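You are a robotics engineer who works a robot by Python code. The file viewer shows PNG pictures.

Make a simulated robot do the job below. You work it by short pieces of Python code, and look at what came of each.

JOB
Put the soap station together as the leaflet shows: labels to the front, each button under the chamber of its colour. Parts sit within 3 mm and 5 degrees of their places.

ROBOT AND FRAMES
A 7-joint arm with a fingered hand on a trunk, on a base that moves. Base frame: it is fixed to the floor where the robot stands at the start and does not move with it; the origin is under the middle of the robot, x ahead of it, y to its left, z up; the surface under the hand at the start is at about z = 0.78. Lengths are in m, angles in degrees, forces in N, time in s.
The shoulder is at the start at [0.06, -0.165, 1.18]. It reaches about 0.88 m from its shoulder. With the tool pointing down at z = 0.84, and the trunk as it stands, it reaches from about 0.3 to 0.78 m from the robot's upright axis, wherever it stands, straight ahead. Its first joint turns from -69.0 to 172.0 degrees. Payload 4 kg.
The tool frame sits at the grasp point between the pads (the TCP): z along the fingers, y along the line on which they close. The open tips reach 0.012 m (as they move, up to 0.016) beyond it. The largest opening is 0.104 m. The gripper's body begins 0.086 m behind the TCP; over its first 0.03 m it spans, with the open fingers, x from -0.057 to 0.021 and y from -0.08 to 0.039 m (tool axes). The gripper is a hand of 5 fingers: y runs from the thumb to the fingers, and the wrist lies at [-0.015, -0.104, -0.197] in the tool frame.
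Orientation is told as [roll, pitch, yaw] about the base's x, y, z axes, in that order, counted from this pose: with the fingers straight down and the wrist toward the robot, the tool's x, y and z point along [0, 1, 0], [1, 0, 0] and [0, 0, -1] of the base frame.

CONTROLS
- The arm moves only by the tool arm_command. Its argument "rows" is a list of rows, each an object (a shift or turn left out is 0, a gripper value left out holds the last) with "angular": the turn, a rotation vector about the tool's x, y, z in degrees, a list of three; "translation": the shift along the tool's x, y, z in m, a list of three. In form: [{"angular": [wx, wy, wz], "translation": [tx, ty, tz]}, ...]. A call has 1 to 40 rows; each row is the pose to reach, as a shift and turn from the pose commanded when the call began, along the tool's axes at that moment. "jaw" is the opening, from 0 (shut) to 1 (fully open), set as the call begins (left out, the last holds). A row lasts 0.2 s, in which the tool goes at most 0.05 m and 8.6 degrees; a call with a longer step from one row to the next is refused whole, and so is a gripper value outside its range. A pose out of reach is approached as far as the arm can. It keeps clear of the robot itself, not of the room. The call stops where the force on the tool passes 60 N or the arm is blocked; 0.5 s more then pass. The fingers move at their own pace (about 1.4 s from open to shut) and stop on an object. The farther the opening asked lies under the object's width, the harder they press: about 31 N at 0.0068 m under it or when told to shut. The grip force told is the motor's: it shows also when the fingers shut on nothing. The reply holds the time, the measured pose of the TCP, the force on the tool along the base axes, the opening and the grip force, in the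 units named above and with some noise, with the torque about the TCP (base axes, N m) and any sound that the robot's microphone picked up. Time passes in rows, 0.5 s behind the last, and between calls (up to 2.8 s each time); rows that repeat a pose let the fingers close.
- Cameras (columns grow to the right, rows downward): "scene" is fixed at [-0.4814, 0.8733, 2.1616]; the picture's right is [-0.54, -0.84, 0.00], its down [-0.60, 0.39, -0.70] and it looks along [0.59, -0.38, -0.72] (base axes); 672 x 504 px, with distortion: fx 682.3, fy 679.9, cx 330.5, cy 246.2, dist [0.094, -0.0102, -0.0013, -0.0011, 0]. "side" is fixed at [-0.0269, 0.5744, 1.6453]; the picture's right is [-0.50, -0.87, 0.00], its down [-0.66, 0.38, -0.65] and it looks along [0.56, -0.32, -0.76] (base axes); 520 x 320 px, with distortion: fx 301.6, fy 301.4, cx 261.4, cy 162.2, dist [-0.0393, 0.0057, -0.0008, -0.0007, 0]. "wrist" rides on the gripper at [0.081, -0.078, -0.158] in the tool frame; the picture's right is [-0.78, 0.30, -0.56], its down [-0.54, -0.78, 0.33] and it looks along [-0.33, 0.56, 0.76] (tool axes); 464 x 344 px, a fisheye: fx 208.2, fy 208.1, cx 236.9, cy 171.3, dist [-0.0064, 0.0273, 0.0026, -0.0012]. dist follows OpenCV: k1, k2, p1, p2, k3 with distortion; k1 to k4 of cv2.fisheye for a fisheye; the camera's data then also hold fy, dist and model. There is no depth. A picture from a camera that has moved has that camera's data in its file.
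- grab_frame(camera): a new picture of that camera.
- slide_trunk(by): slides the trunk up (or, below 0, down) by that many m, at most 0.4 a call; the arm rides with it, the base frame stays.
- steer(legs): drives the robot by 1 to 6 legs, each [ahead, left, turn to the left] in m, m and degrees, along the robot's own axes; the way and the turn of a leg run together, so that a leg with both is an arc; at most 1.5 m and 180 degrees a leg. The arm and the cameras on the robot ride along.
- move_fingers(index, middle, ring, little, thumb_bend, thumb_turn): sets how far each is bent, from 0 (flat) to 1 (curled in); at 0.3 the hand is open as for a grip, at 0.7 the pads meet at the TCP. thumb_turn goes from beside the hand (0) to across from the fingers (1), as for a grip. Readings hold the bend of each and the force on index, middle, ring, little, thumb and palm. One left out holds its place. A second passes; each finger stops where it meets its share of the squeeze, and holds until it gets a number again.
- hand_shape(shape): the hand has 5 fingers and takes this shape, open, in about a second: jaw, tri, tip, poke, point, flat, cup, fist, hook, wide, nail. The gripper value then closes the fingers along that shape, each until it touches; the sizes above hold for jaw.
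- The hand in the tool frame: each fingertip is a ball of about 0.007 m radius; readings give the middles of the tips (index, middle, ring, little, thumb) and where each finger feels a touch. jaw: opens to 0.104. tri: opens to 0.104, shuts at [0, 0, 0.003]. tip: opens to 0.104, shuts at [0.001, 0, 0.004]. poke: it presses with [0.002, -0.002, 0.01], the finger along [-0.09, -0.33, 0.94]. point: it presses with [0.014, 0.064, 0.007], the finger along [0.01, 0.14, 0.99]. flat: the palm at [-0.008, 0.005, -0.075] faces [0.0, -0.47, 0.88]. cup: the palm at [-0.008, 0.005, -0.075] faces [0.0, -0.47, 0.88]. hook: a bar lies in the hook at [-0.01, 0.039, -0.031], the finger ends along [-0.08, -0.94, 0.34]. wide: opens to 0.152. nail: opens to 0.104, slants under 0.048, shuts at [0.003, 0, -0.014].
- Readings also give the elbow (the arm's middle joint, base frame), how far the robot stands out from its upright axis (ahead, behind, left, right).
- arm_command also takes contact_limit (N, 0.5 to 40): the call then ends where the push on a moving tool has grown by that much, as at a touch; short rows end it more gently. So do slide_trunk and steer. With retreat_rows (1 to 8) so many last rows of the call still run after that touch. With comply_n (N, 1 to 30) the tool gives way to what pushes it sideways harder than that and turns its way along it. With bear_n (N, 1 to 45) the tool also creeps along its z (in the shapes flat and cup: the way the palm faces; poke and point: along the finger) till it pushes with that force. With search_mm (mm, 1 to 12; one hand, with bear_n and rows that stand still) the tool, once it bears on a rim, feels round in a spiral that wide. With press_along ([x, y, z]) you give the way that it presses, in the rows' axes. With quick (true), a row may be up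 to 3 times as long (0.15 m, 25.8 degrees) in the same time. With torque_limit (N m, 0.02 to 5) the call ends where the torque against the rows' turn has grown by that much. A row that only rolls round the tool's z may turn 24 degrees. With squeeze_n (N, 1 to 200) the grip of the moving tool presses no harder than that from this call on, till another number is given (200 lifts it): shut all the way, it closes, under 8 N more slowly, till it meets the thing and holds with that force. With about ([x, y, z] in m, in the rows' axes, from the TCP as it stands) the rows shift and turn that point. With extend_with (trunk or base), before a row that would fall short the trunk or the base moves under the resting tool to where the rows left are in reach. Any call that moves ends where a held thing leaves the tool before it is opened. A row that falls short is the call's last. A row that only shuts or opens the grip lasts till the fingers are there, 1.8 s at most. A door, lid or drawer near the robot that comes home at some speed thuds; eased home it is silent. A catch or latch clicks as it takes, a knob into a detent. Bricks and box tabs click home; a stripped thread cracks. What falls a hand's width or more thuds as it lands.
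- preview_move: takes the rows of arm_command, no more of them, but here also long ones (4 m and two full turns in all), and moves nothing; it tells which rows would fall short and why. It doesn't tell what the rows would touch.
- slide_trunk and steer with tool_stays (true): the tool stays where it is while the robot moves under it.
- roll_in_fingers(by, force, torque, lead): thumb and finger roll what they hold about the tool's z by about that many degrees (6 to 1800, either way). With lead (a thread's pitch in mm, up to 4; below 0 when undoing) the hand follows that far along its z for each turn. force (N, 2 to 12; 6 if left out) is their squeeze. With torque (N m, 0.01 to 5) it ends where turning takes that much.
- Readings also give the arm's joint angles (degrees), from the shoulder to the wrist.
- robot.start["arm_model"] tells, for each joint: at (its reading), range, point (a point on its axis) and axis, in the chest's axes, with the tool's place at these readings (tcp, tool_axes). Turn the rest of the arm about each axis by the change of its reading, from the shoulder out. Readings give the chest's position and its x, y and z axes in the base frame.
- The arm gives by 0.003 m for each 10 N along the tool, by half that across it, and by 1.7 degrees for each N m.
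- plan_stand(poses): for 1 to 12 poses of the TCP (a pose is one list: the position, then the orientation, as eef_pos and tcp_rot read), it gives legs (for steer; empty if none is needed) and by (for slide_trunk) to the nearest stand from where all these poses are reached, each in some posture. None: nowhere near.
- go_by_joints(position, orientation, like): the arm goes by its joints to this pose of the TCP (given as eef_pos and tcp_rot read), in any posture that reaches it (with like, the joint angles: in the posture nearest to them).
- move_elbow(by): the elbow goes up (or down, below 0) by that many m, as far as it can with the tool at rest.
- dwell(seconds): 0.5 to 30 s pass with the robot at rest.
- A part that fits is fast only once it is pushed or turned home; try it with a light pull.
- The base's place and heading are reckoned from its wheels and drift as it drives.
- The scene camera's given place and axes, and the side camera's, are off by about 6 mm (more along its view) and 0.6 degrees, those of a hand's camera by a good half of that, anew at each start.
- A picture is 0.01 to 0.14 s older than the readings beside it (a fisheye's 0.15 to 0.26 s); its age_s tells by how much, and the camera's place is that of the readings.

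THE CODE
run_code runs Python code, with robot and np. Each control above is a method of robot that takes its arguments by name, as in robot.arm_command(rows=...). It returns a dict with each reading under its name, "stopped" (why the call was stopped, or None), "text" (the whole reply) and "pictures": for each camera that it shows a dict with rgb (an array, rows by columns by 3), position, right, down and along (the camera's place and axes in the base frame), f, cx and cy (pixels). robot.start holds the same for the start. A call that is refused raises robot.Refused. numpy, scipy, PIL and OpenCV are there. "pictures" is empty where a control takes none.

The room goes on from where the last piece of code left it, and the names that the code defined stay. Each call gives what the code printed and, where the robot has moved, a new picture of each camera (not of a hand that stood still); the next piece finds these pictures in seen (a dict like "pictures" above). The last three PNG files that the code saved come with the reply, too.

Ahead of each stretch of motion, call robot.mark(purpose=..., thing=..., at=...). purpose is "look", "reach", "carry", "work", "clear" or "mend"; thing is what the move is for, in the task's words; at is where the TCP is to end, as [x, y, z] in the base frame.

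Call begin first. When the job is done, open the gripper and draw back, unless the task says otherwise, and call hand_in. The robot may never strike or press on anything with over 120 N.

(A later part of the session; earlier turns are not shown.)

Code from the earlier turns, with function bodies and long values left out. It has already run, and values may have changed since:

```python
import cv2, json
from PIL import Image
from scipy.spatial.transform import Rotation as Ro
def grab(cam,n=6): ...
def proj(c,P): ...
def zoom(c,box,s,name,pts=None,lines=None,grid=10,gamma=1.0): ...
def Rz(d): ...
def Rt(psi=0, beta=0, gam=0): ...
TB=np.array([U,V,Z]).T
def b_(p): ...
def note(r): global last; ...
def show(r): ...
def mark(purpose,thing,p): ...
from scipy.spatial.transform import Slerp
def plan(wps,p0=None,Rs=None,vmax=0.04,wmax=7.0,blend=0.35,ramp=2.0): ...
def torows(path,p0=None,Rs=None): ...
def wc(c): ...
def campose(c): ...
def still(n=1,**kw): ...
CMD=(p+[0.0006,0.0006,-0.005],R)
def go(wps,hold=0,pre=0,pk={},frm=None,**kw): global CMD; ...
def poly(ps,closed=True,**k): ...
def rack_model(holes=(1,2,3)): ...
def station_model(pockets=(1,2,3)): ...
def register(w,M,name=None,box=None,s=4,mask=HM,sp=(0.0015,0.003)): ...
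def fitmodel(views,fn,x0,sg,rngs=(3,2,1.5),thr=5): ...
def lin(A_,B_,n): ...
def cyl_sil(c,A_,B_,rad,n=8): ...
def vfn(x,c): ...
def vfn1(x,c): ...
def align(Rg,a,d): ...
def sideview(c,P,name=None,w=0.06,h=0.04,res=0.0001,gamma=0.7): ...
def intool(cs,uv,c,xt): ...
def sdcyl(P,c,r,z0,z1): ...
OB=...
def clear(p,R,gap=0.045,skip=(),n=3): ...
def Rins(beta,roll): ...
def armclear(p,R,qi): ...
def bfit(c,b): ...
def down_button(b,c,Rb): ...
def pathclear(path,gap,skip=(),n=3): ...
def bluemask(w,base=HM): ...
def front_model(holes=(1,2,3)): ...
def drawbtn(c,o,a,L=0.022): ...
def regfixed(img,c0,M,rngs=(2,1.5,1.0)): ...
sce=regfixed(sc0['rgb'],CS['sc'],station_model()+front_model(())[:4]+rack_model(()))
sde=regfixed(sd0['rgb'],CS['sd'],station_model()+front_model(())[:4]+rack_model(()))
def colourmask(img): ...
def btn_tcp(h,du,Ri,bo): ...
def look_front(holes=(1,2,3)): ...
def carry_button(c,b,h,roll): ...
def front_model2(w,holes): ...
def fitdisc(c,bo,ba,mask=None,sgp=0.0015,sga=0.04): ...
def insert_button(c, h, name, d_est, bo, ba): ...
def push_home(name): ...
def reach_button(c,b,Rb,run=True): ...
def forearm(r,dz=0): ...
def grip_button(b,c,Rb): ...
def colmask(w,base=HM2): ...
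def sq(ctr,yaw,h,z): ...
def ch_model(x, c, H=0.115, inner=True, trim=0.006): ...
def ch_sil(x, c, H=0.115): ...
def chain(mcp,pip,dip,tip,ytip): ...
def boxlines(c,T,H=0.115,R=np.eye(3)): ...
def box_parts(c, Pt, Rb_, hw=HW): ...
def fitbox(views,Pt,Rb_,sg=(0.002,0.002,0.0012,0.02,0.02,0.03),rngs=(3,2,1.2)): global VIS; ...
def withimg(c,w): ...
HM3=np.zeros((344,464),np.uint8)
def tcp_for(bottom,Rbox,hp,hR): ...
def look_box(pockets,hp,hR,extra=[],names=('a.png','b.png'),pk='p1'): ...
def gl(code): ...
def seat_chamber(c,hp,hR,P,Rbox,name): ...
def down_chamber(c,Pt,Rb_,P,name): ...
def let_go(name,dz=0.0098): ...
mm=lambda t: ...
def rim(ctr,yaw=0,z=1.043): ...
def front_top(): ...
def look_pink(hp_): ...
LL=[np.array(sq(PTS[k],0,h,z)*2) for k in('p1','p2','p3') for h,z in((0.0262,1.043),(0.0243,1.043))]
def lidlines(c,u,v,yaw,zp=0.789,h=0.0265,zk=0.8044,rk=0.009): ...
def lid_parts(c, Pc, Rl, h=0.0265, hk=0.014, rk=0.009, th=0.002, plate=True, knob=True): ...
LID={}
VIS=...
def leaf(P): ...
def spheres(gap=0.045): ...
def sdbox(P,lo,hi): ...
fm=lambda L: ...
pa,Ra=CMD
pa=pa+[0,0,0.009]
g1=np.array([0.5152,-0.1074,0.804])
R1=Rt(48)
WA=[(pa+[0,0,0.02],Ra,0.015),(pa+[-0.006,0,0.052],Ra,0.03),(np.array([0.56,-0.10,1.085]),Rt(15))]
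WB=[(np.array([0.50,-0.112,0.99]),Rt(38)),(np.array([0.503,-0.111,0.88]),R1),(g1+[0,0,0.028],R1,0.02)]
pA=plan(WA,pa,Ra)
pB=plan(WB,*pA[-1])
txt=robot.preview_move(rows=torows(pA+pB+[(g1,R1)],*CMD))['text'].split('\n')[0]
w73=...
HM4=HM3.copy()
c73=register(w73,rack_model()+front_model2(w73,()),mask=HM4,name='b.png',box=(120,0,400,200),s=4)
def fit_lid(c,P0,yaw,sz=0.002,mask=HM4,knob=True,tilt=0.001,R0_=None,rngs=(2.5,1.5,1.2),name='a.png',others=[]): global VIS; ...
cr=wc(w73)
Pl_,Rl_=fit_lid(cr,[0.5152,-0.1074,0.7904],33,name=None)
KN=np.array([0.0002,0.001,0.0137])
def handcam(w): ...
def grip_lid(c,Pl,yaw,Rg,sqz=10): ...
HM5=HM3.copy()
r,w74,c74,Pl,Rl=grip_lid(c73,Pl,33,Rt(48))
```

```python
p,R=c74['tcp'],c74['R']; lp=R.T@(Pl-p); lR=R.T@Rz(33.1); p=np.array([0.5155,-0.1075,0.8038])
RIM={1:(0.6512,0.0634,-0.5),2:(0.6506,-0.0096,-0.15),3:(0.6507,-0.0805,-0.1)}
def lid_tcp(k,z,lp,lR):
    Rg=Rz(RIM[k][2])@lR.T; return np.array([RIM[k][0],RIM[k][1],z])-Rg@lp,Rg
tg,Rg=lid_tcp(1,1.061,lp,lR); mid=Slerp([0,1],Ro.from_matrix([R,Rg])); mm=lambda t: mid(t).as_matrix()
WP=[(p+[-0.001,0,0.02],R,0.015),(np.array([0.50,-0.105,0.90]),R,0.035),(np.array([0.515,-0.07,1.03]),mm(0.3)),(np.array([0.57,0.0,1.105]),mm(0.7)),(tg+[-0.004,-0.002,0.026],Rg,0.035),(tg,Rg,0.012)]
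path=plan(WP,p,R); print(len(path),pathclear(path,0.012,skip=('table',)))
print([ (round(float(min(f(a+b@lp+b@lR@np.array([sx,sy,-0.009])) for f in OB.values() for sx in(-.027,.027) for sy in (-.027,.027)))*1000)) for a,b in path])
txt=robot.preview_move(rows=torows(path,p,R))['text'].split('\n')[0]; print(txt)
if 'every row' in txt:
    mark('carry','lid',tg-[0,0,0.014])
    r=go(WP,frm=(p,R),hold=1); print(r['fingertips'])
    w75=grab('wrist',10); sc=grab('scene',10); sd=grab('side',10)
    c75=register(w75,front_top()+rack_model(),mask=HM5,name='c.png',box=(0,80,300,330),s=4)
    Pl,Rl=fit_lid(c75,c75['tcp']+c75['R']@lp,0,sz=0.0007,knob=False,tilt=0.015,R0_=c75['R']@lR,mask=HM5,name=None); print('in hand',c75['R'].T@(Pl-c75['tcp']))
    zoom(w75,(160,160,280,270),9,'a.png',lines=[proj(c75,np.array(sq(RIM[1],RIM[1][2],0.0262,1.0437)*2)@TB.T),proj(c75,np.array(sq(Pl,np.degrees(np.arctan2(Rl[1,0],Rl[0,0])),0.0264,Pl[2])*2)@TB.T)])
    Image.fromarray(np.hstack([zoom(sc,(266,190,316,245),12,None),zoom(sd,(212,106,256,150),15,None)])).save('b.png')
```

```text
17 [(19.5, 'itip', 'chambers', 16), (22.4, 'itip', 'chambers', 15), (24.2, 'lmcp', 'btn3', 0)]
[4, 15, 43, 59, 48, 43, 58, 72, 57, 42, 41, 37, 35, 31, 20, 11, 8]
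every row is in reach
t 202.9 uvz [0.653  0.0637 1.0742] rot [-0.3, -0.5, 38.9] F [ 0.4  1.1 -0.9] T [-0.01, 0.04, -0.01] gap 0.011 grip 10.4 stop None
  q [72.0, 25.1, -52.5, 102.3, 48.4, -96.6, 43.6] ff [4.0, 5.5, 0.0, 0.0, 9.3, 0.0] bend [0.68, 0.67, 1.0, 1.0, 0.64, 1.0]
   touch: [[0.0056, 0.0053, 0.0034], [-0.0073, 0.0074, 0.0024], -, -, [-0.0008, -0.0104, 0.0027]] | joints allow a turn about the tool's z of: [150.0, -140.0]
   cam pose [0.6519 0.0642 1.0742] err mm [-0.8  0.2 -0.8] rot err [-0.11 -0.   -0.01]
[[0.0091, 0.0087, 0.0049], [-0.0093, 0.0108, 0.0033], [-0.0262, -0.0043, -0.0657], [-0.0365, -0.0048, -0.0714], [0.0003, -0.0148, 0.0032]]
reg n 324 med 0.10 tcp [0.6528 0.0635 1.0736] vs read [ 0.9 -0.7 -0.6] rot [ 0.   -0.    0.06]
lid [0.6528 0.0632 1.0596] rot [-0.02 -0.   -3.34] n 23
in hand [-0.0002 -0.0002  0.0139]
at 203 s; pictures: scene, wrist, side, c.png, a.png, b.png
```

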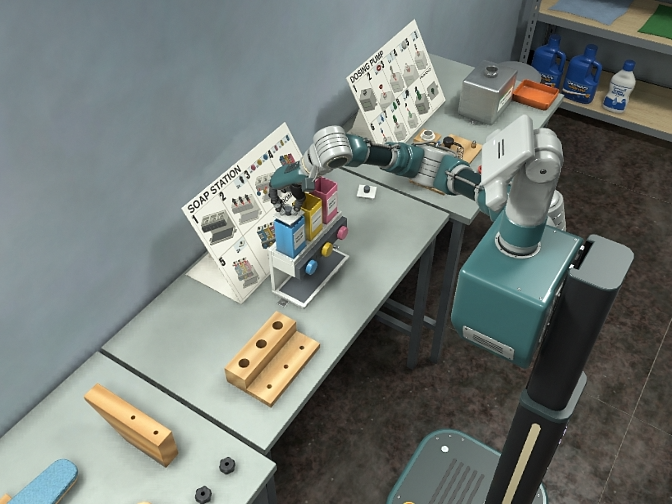

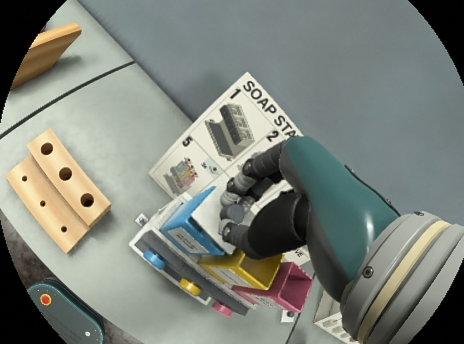

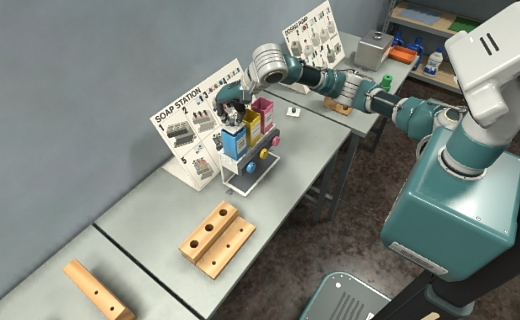

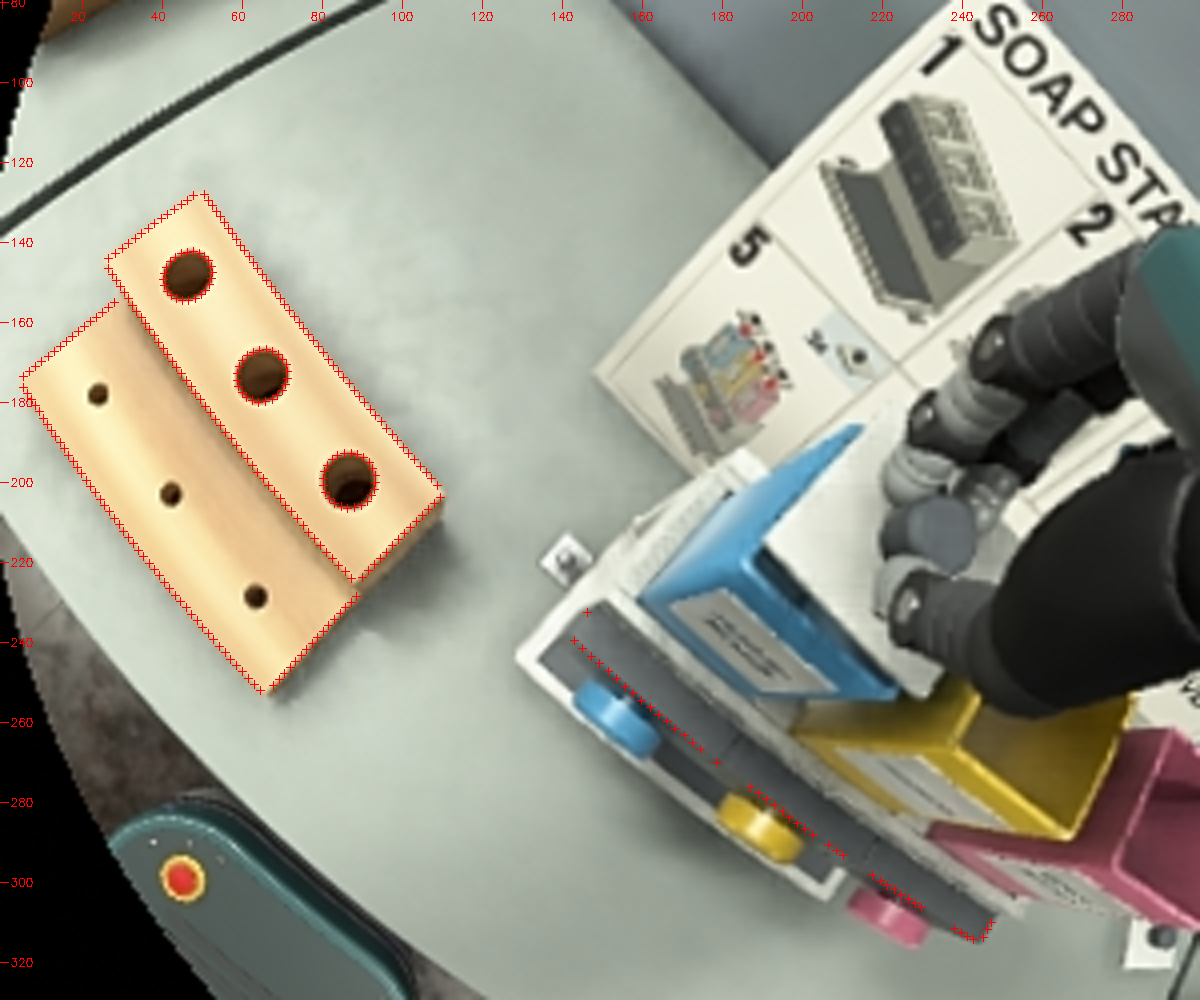

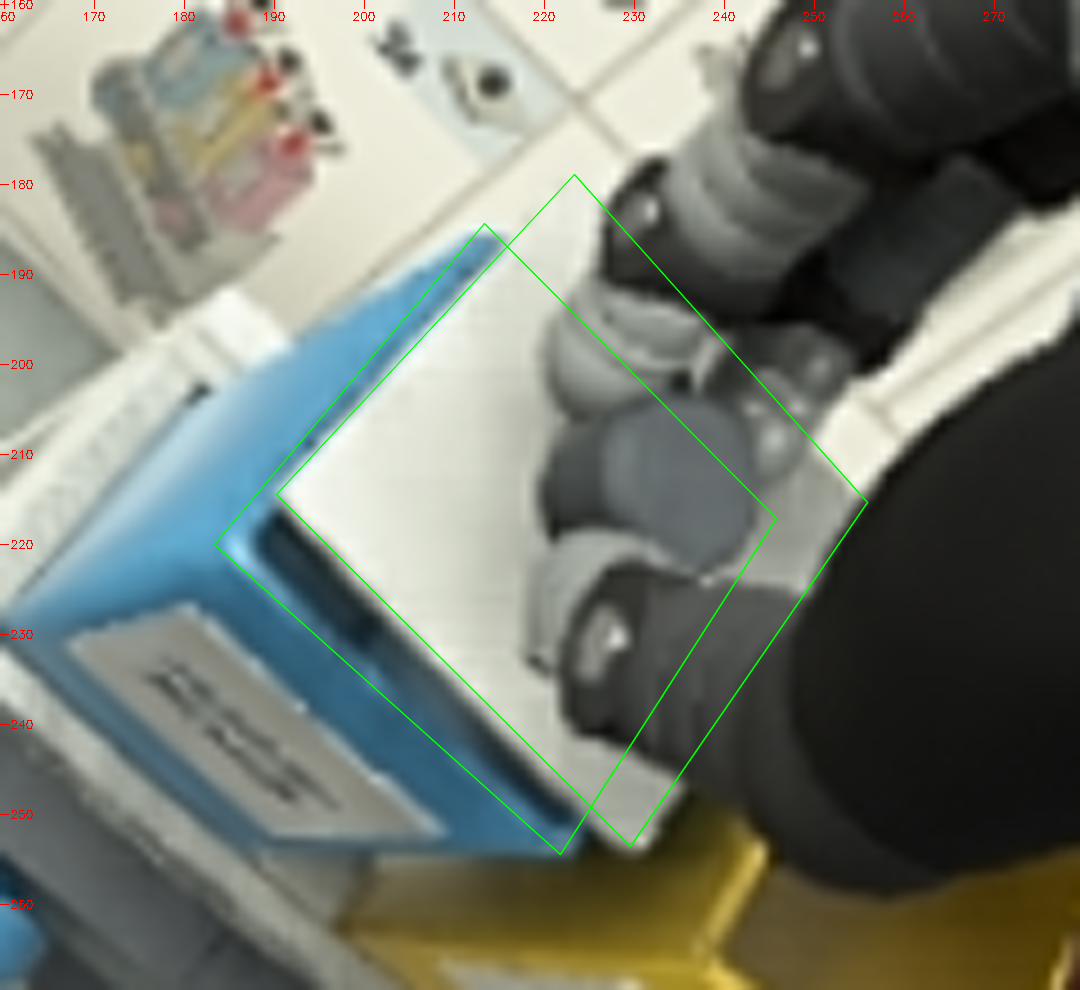

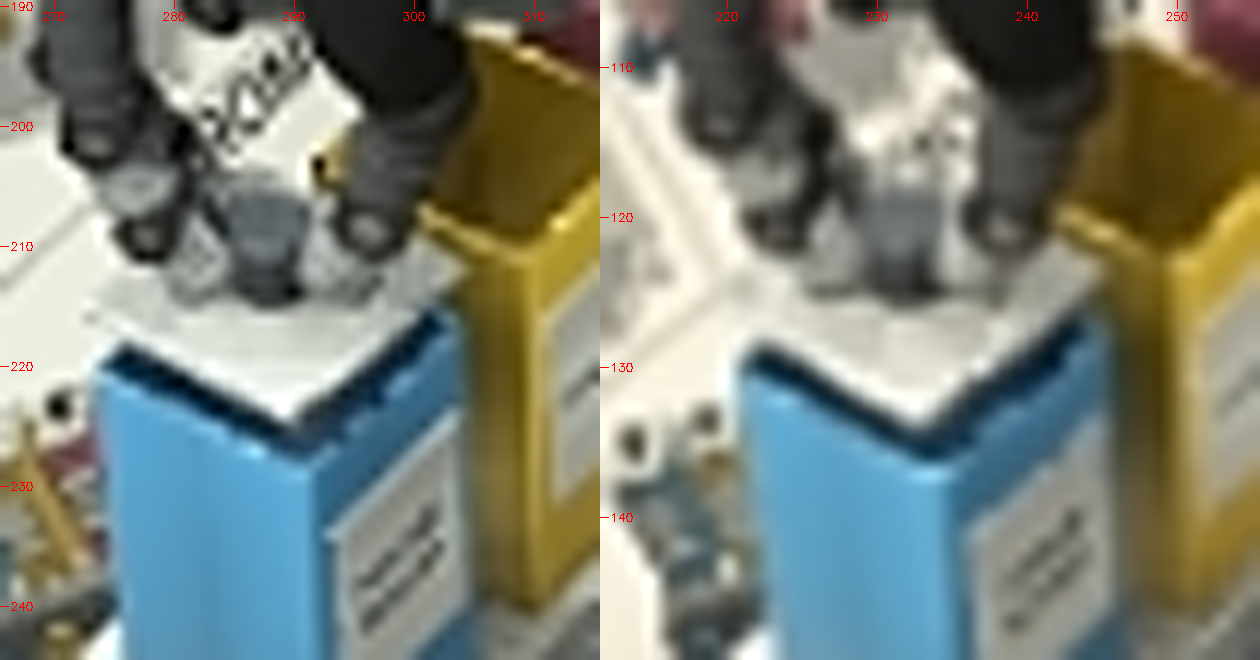

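```python
def lower_lid(c,Pl,Rl,k):
    p,R=c['tcp'],c['R']; lp=R.T@(Pl-p); lR=R.T@Rz(np.degrees(np.arctan2(Rl[1,0],Rl[0,0])))
    t1,Rg=lid_tcp(k,1.0565,lp,lR); t2,_=lid_tcp(k,1.043,lp,lR)
    mark('carry','lid',t2+[0,0,0.004])
    r=go([(t1,Rg,0.003),(t2,Rg,0.003)],frm=(p,R),pk=dict(wmax=1.5,blend=0.1,ramp=1),contact_limit=4)
    return r,lp,lR
def look_lid(k,lp,lR,model):
    w=grab('wrist',10); sc=grab('scene',10); sd=grab('side',10)
    c=register(w,model,mask=HM5)
    Pl,Rl=fit_lid(c,c['tcp']+c['R']@lp,0,sz=0.0007,knob=False,tilt=0.015,R0_=c['R']@lR,mask=HM5,name=None,rngs=(2,1.5,1.2)); print('in hand',c['R'].T@(Pl-c['tcp']),'off',Pl[:2]-RIM[k][:2])
    Lr=np.array(sq(RIM[k],RIM[k][2],0.0262,1.0437)*2); Ll=np.array([Pl+Rl@np.array([a,b,0])*0.0264 for a,b in((1,1),(1,-1),(-1,-1),(-1,1),(1,1))])
    zoom(w,(160,160,280,270),9,'a.png',lines=[proj(c,Lr@TB.T),proj(c,Ll@TB.T)])
    u0,v0=proj(sce,b_(Pl))[0].astype(int); u1,v1=proj(sde,b_(Pl))[0].astype(int)
    Image.fromarray(np.hstack([zoom(sc,(u0-25,v0-25,u0+25,v0+30),12,None),zoom(sd,(u1-22,v1-20,u1+22,v1+24),15,None)])).save('b.png')
    return c,Pl,Rl
r,lp,lR=lower_lid(c75,Pl,Rl,1)
c76,Pl,Rl=look_lid(1,lp,lR,front_top()+rack_model())
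```

```text
t 205.1 uvz [0.6483 0.0641 1.0619] rot [0.0, -0.4, 42.0] F [0.7 0.2 0.7] T [0.03, -0.01, 0.02] gap 0.011 grip 9.9 stop stopped in row 8: the force on the tool changed by as much as was asked; the commanded pose now lies on the row's line, as far along as the tool got
  q [70.3, 25.9, -52.5, 103.2, 49.0, -94.5, 41.2] ff [4.2, 6.3, 0.0, 0.0, 9.4, 0.0] bend [0.68, 0.67, 1.0, 1.0, 0.64, 1.0]
   touch: [[0.0059, 0.0055, 0.0043], [-0.0071, 0.0072, 0.003], -, -, [-0.0016, -0.0098, 0.0022]] | joints allow a turn about the tool's z of: [160.0, -140.0] | heard: snap | stopped in row 8: the force on the tool changed by as much as was asked; the commanded pose now lies on the row's line, as far along as the tool got
   cam pose [0.6497 0.0655 1.0614] err mm [-1.5  1.9  4.5] rot err [-0.    0.08  0.18]
reg n 324 med 0.10 tcp [0.65   0.0643 1.0616] vs read [ 0.3 -1.2  0.2] rot [-0.03 -0.08  0.08]
lid [0.6502 0.0638 1.0477] rot [ 0.03  0.13 -0.18] n 24
in hand [-0.0006  0.      0.0139] off [-0.001   0.0004]
at 205 s; pictures: scene, wrist, side, a.png, b.png
```

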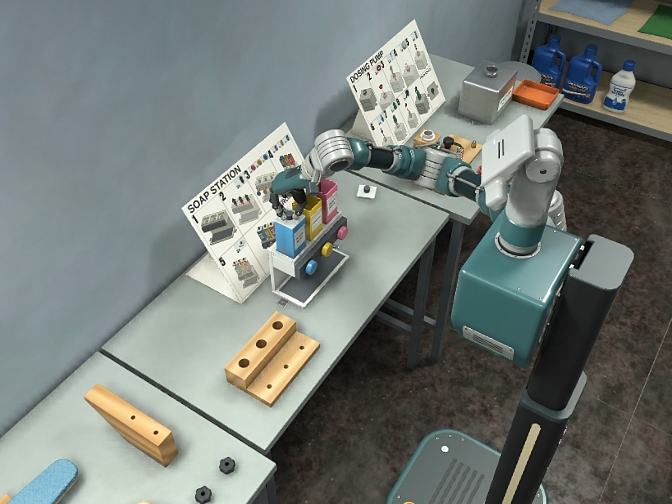

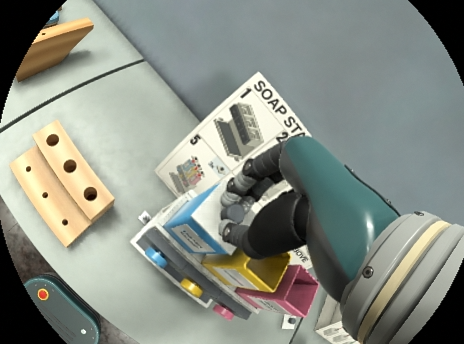

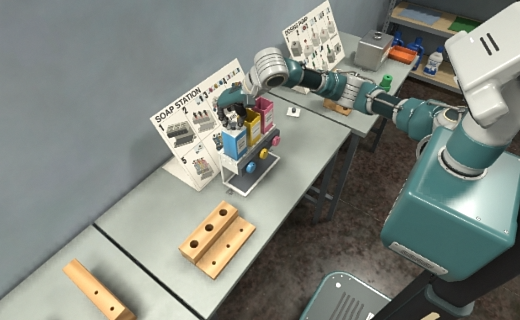

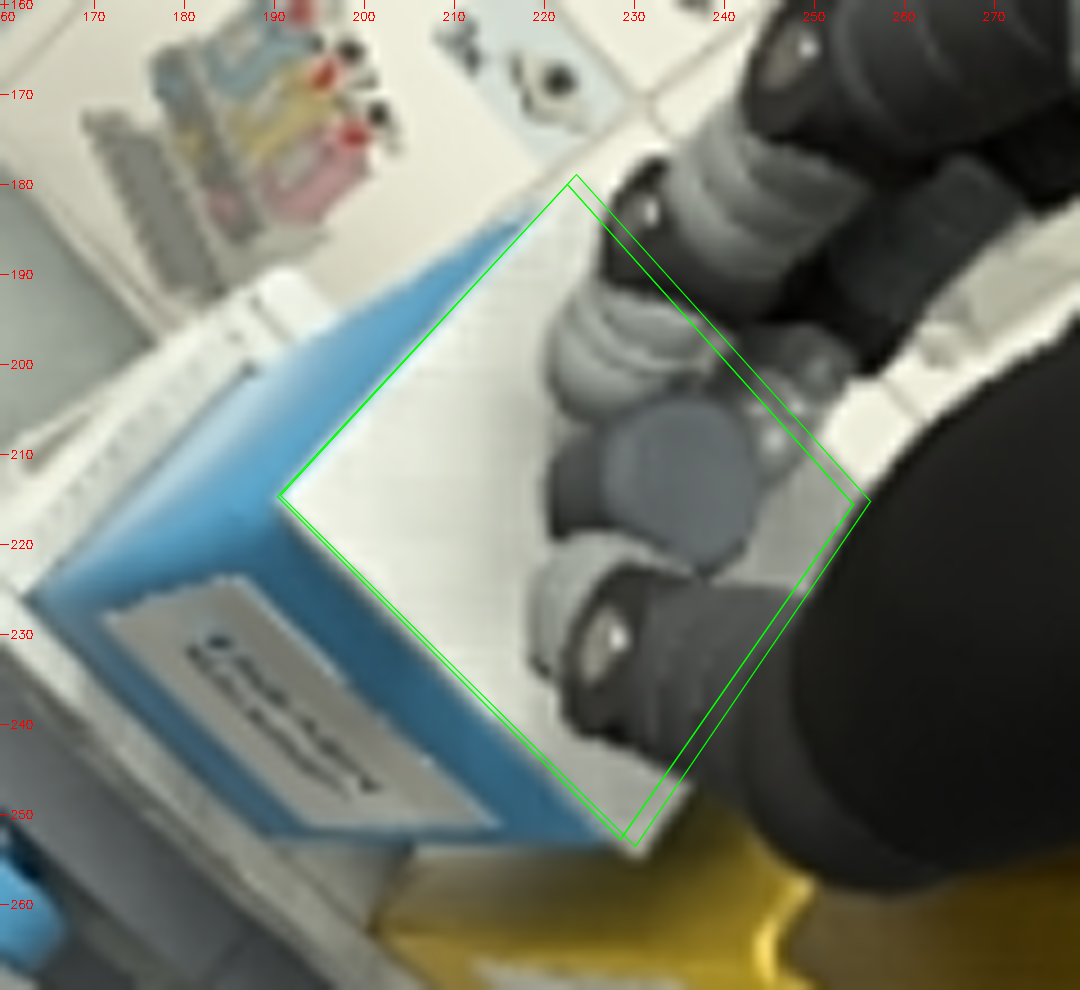

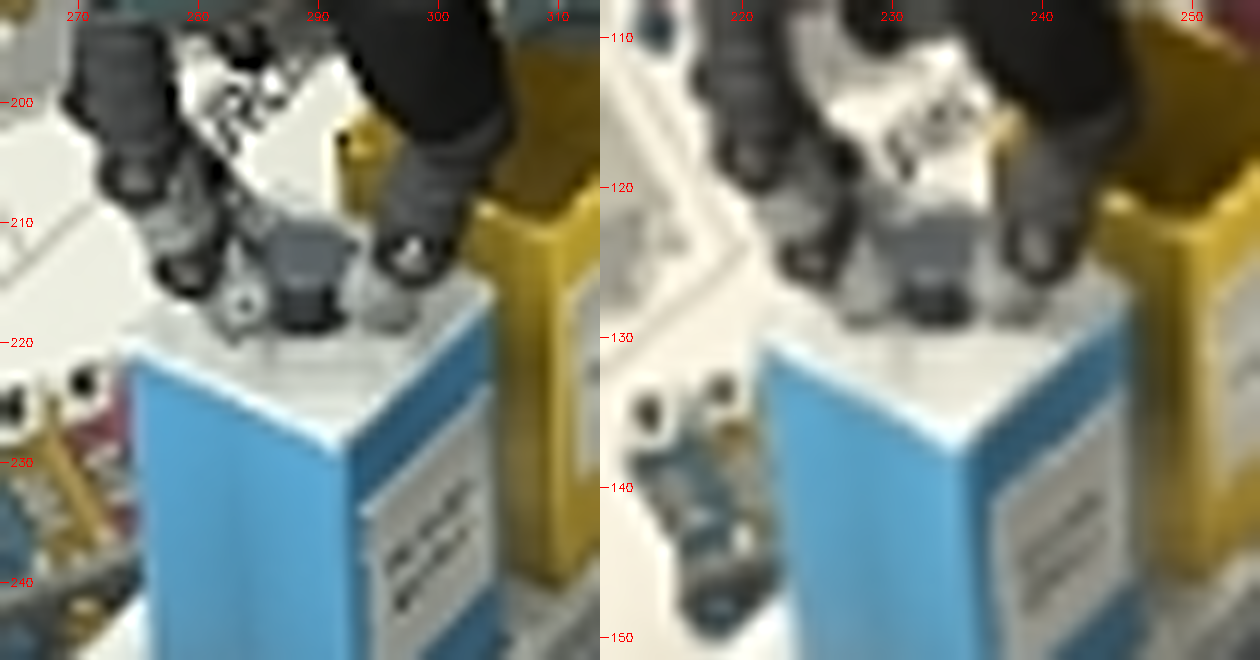

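```python
OB['lid1']=lambda P:sdbox(P,(0.642,0.054,1.04),(0.660,0.073,1.063))
pa,Ra=c76['tcp'],c76['R']
g2=np.array([0.6918,-0.376,0.804]); R2=Rt(28)
WP=[(pa+[0,0,0.015],Ra,0.012),(pa+[0,-0.008,0.04],Ra,0.03),(np.array([0.665,-0.17,1.09]),Rt(22)),(np.array([0.688,-0.35,0.95]),R2),(g2+[0,0,0.07],R2),(g2+[0,0,0.028],R2,0.02)]
path=plan(WP,pa,Ra); print(len(path),pathclear(path[3:],0.04,skip=('table',)))
txt=robot.preview_move(rows=torows(path+[(g2,R2)],pa,Ra))['text'].split('\n')[0]; print(txt)
if 'every row' in txt:
    mark('reach','lid',g2)
    r=go(WP,frm=(pa,Ra),pre=2,hold=1,jaw=0.36)
    w77=grab('wrist',8); c77=handcam(w77)
    Pl,Rl=fit_lid(c77,[0.6918,-0.376,0.7904],21.8,rngs=(3.5,2,1.2)); print(Pl-c77['tcp'])
    sc=grab('scene',10); sd=grab('side',10)
    Image.fromarray(np.hstack([zoom(sc,(270,165,350,265),7,None),zoom(sd,(215,92,285,162),10,None)])).save('b.png')
```

```text
20 [(36.2, 'itip', 'lid1', 0), (38.9, 'ttip', 'chambers', 3), (40.3, 'itip', 'chambers', 4)]
every row is in reach
t 211.5 uvz [ 0.692  -0.3788  0.8336] rot [-0.2, -0.1, 52.3] F [-0.1 -0.   0.2] T [0.02, -0.03, 0.04] gap 0.0373 grip 0.0 stop None
  q [44.7, 51.4, -30.9, 53.4, 82.6, -61.6, -46.9] ff [0.0, 0.0, 0.0, 0.0, 0.0, 0.0] bend [0.56, 0.56, 0.95, 0.96, 0.56, 1.0]
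   joints allow a turn about the tool's z of: [150.0, -20.0]
   cam pose [ 0.6922 -0.3777  0.8336] err mm [ 0.4 -1.7  1.6] rot err [-0.33 -0.22  0.08]
lid [ 0.6901 -0.3763  0.7912] rot [ 0.    0.01 21.67] n 70
[-0.0021  0.0014 -0.0424]
at 212 s; pictures: scene, wrist, side, a.png, b.png
```

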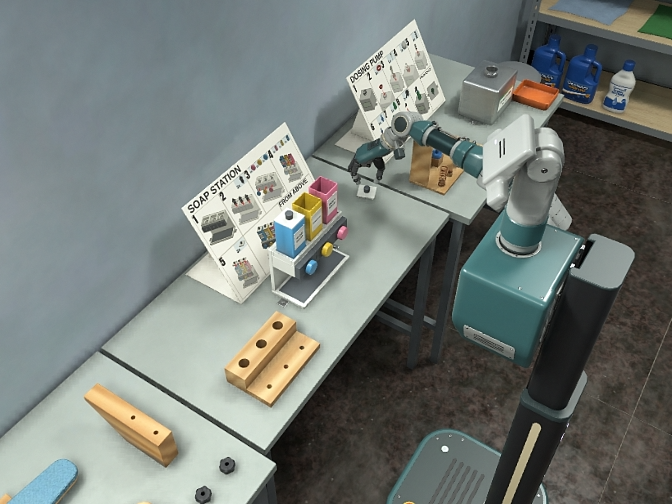

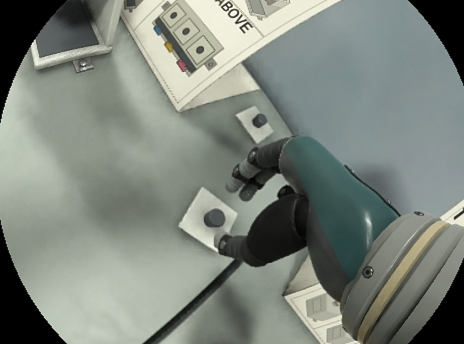

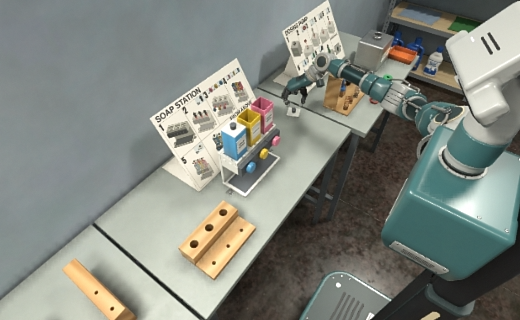

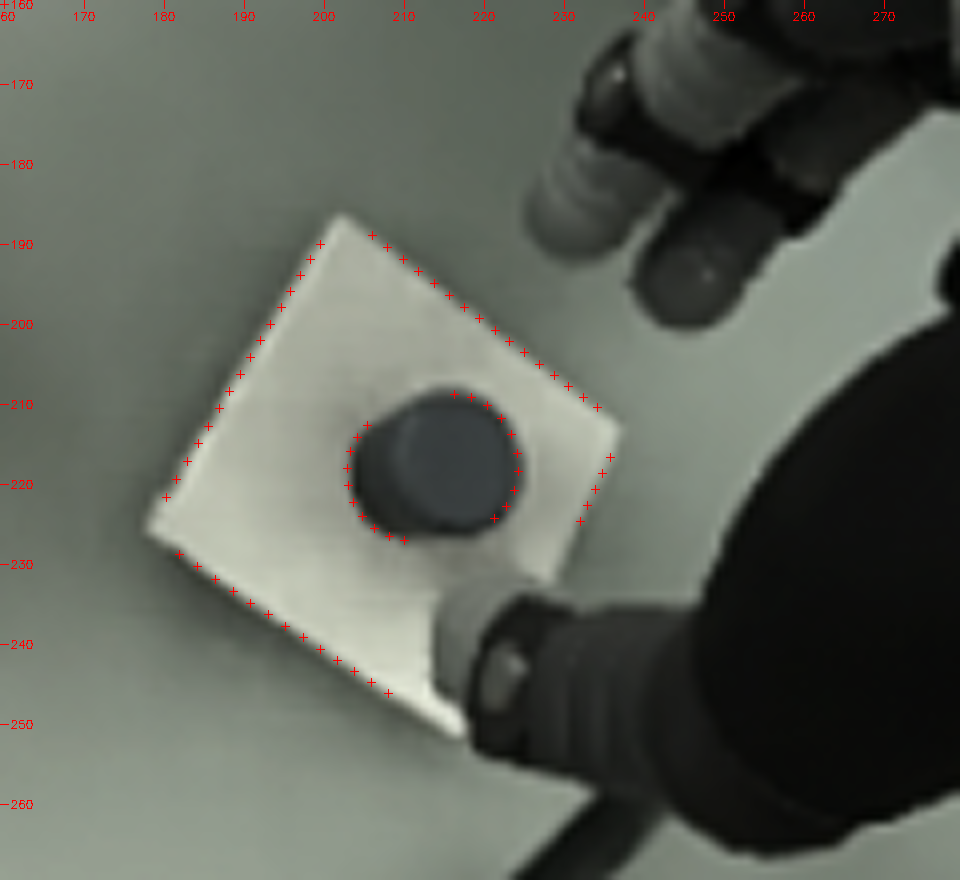

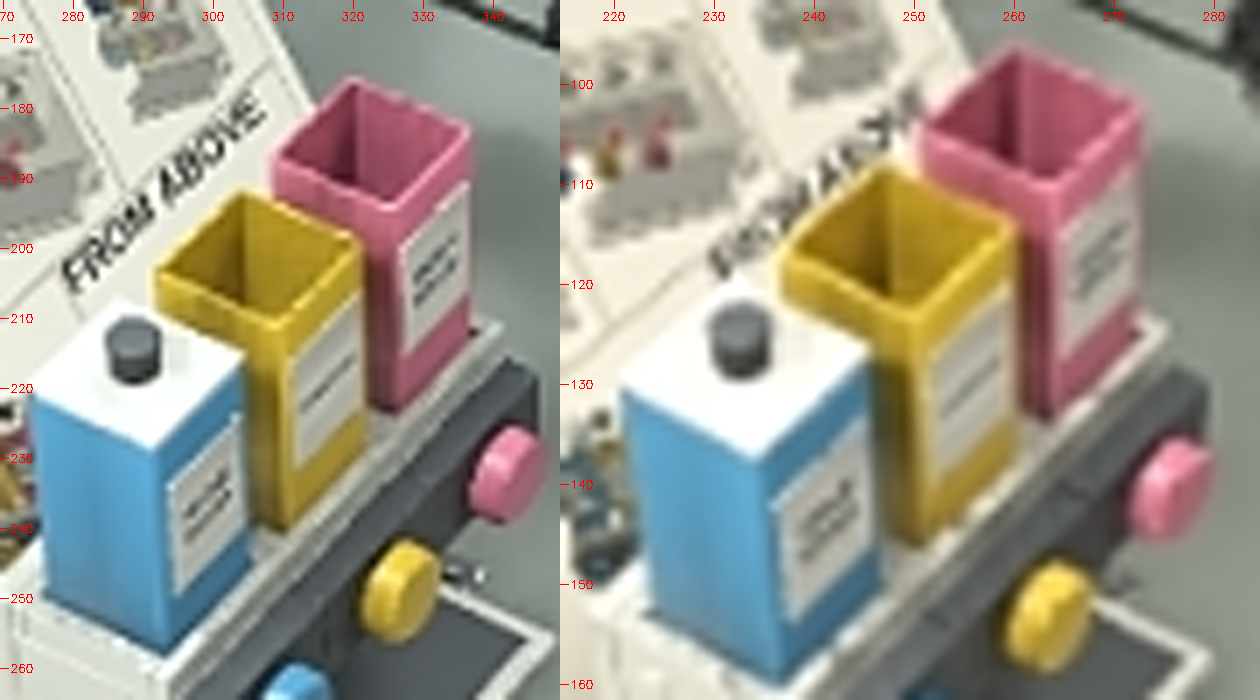

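```python
KN=np.array([0.0002,0.0005,0.0137])
r,w78,c78,Pl,Rl=grip_lid(c77,Pl,21.7,Rt(28))
```

```text
t 212.8 uvz [ 0.6896 -0.3759  0.8047] rot [0.3, 0.0, 52.5] F [-0.5 -0.9 -0.4] T [-0.02, 0.01, -0.02] gap 0.0373 grip 0.0 stop None
  q [43.1, 49.5, -30.4, 50.2, 83.3, -59.9, -50.0] ff [0.0, 0.1, 0.0, 0.1, 0.1, 0.0] bend [0.56, 0.56, 0.95, 0.96, 0.56, 1.0]
   joints allow a turn about the tool's z of: [150.0, -20.0]
   cam pose [ 0.6892 -0.3758  0.805 ] err mm [-0.5  1.   0.1] rot err [0.33 0.21 0.11]
lid [ 0.6896 -0.375   0.7911] rot [ 0.01  0.   21.8 ] n 47
knob err (tool) [0.0002 0.0002 0.0002] ff [0.0, 0.1, 0.0, 0.1, 0.1, 0.0]
t 214.3 uvz [ 0.6897 -0.3762  0.8051] rot [0.3, 0.0, 52.4] F [-0.3 -0.2 -0.4] T [0.02, 0.0, 0.03] gap 0.0142 grip 4.4 stop None
  q [43.1, 49.5, -30.4, 50.2, 83.3, -59.9, -50.0] ff [0.7, 0.2, 0.1, 0.0, 0.8, 0.0] bend [0.66, 0.64, 0.95, 0.96, 0.63, 1.0]
   mean force: [0.03, 0.1, 0.2] | touch: [[0.0045, 0.0068, 0.0036], -, -, -, [-0.0015, -0.0094, 0.0025]] | joints allow a turn about the tool's z of: [150.0, -20.0]
[[0.0091, 0.0107, 0.0036], [-0.0078, 0.0149, 0.0045], [-0.0253, -0.0065, -0.0542], [-0.0368, -0.0085, -0.0621], [-0.0005, -0.0179, 0.0031]]
lid [ 0.6893 -0.3762  0.7908] rot [-0.16  0.26 21.87] n 23
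in hand [-0.0002 -0.0002  0.0146]
at 214 s; pictures: scene, wrist, side, a.png, b.png
```

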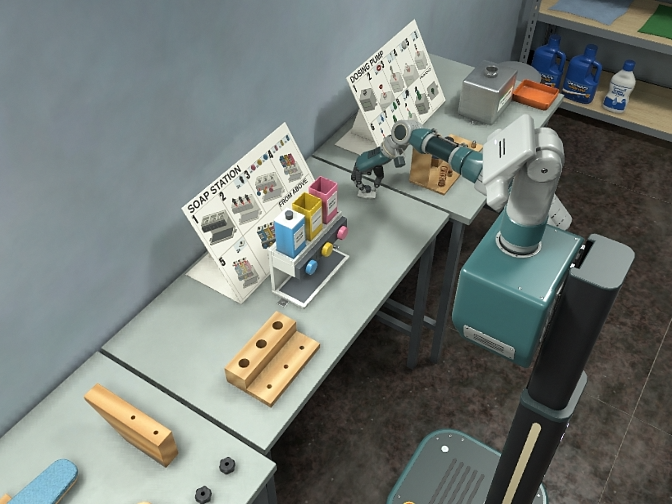

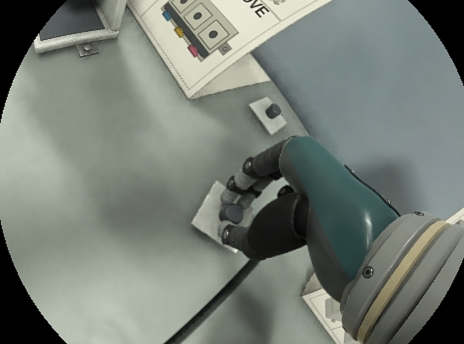

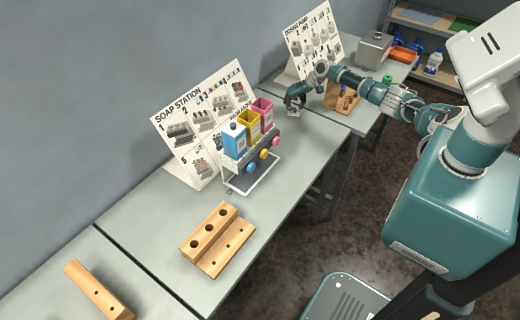

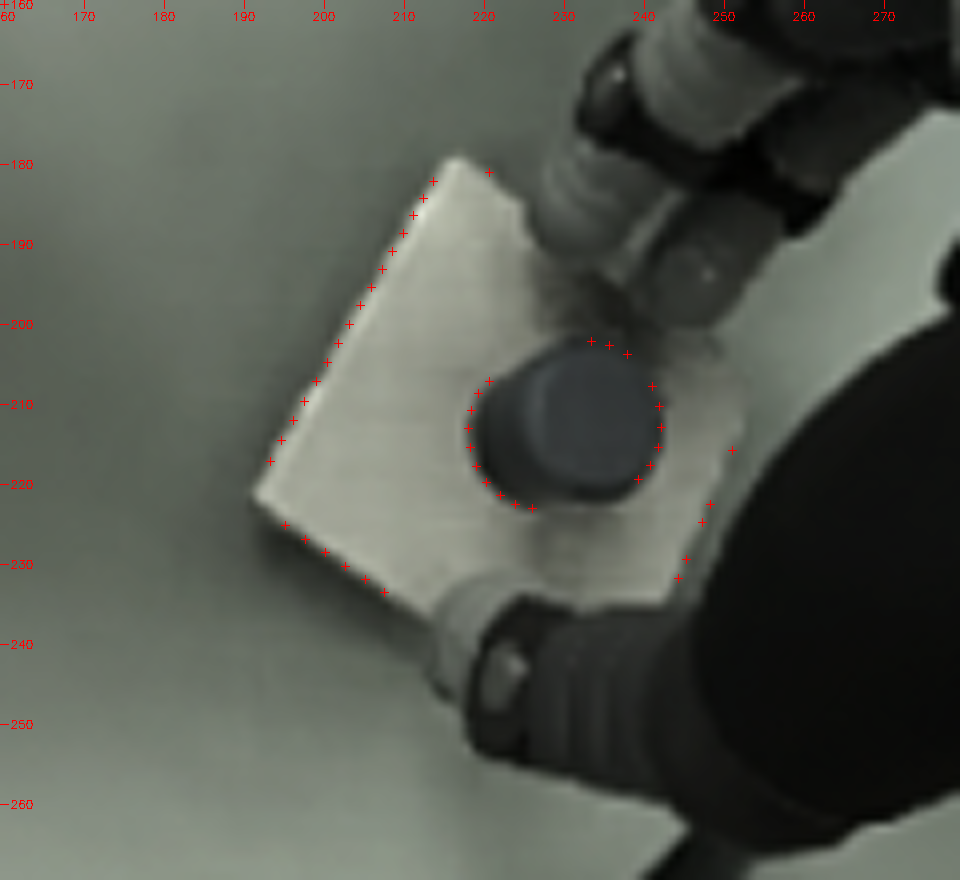

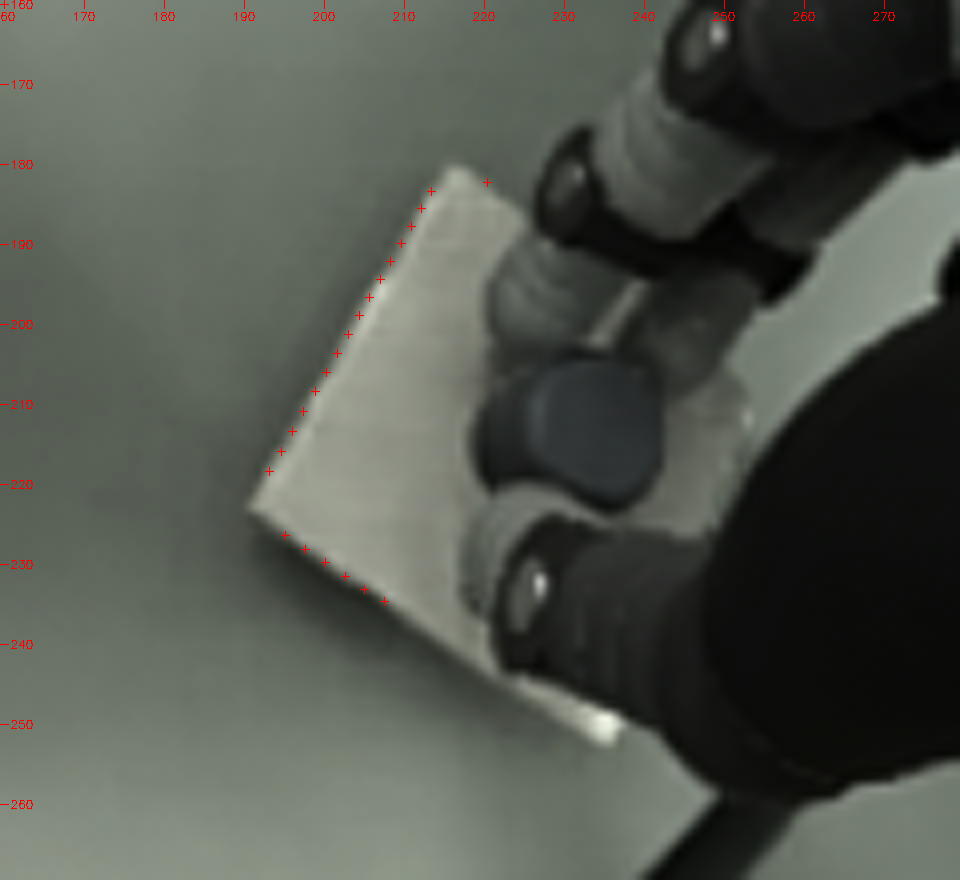

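```python
r=still(1)
ff=r['finger forces']
def carry_lid(k,p,R,lp,lR,via):
    tg,Rg=lid_tcp(k,1.061,lp,lR); mid=Slerp([0,1],Ro.from_matrix([R,Rg])); mm=lambda t: mid(t).as_matrix()
    WP=[(p+[0,0,0.02],R,0.015)]+[(np.array(a),mm(t)) for a,t in via]+[(tg+[0,-0.004,0.024],Rg,0.035),(tg,Rg,0.012)]
    path=plan(WP,p,R); print(len(path),pathclear(path,0.012,skip=('table',)))
    print([ (round(float(min(f(a+b@lp+b@lR@np.array([sx,sy,-0.009])) for f in OB.values() for sx in(-.027,.027) for sy in (-.027,.027)))*1000)) for a,b in path])
    txt=robot.preview_move(rows=torows(path,p,R))['text'].split('\n')[0]; print(txt)
    if 'every row' in txt:
        mark('carry','lid',tg-[0,0,0.014]); return go(WP,frm=(p,R),hold=1)
if min(ff[0],ff[1])>1.5 and ff[4]>5:
    w=grab('wrist',8); c=handcam(w); Pl,Rl=fit_lid(c,c['tcp']+c['R']@np.array([0,0,0.0141]),21.8,sz=0.0005,knob=False,tilt=0.01,name=None,mask=HM5)
    p,R=c['tcp'],c['R']; lp=R.T@(Pl-p); lR=R.T@Rz(np.degrees(np.arctan2(Rl[1,0],Rl[0,0]))); print(lp)
    r=carry_lid(2,p,R,lp,lR,[((0.685,-0.34,0.95),0.2),((0.665,-0.18,1.105),0.7)])
    lid1_model=poly(sq((0.6507,0.0636),-0.3,0.0264,1.0470))
    c79,Pl,Rl=look_lid(2,lp,lR,front_top()+rack_model())
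```

```text
t 215.0 uvz [ 0.6896 -0.3762  0.805 ] rot [0.3, 0.0, 52.4] F [-0.5  0.3 -0.3] T [-0.04, -0.01, 0.02] gap 0.0137 grip 7.4 stop None
  q [43.1, 49.5, -30.4, 50.2, 83.3, -59.9, -50.0] ff [2.6, 3.4, 0.0, 0.0, 5.8, 0.0] bend [0.67, 0.65, 0.99, 1.0, 0.64, 1.0]
   mean force: [-0.15, 0.16, 0.3] | touch: [[0.0042, 0.0066, 0.0035], [-0.007, 0.0095, 0.0029], -, -, [0.0009, -0.0091, 0.0016]] | joints allow a turn about the tool's z of: [150.0, -20.0]
lid [ 0.6898 -0.3765  0.7912] rot [ 0.03 -0.01 17.82] n 23
[-0.0007  0.0002  0.0141]
19 [(19.5, 'mtip', 'chambers', 18), (22.5, 'itip', 'chambers', 17), (31.3, 'mtip', 'chambers', 16)]
[5, 17, 47, 85, 108, 108, 110, 120, 106, 79, 59, 41, 36, 34, 33, 30, 20, 11, 8]
every row is in reach
t 219.2 uvz [ 0.6514 -0.0097  1.0737] rot [0.2, 0.0, 34.3] F [ 0.4 -0.5 -0.5] T [0.03, -0.03, 0.03] gap 0.0136 grip 10.1 stop None
  q [69.6, 33.8, -47.9, 105.5, 51.0, -97.2, 42.0] ff [3.6, 5.3, 0.1, 0.0, 8.1, 0.0] bend [0.68, 0.65, 1.0, 1.0, 0.64, 1.0]
   touch: [[0.006, 0.0077, 0.0021], [-0.0073, 0.0098, 0.0035], -, -, [-0.0002, -0.0093, 0.002]] | joints allow a turn about the tool's z of: [150.0, -170.0]
   cam pose [ 0.6511 -0.0082  1.075 ] err mm [ 0.8  0.8 -0.1] rot err [-0.16  0.1  -0.16]
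reg n 275 med 0.10 tcp [ 0.6516 -0.0093  1.0752] vs read [ 0.5 -1.1  0.2] rot [-0.04 -0.01  0.01]
lid [ 0.6523 -0.01    1.061 ] rot [-0.19  0.47  1.82] n 23
in hand [-0.0009  0.0006  0.0142] off [ 0.0017 -0.0004]
at 219 s; pictures: scene, wrist, side, a.png, b.png
```

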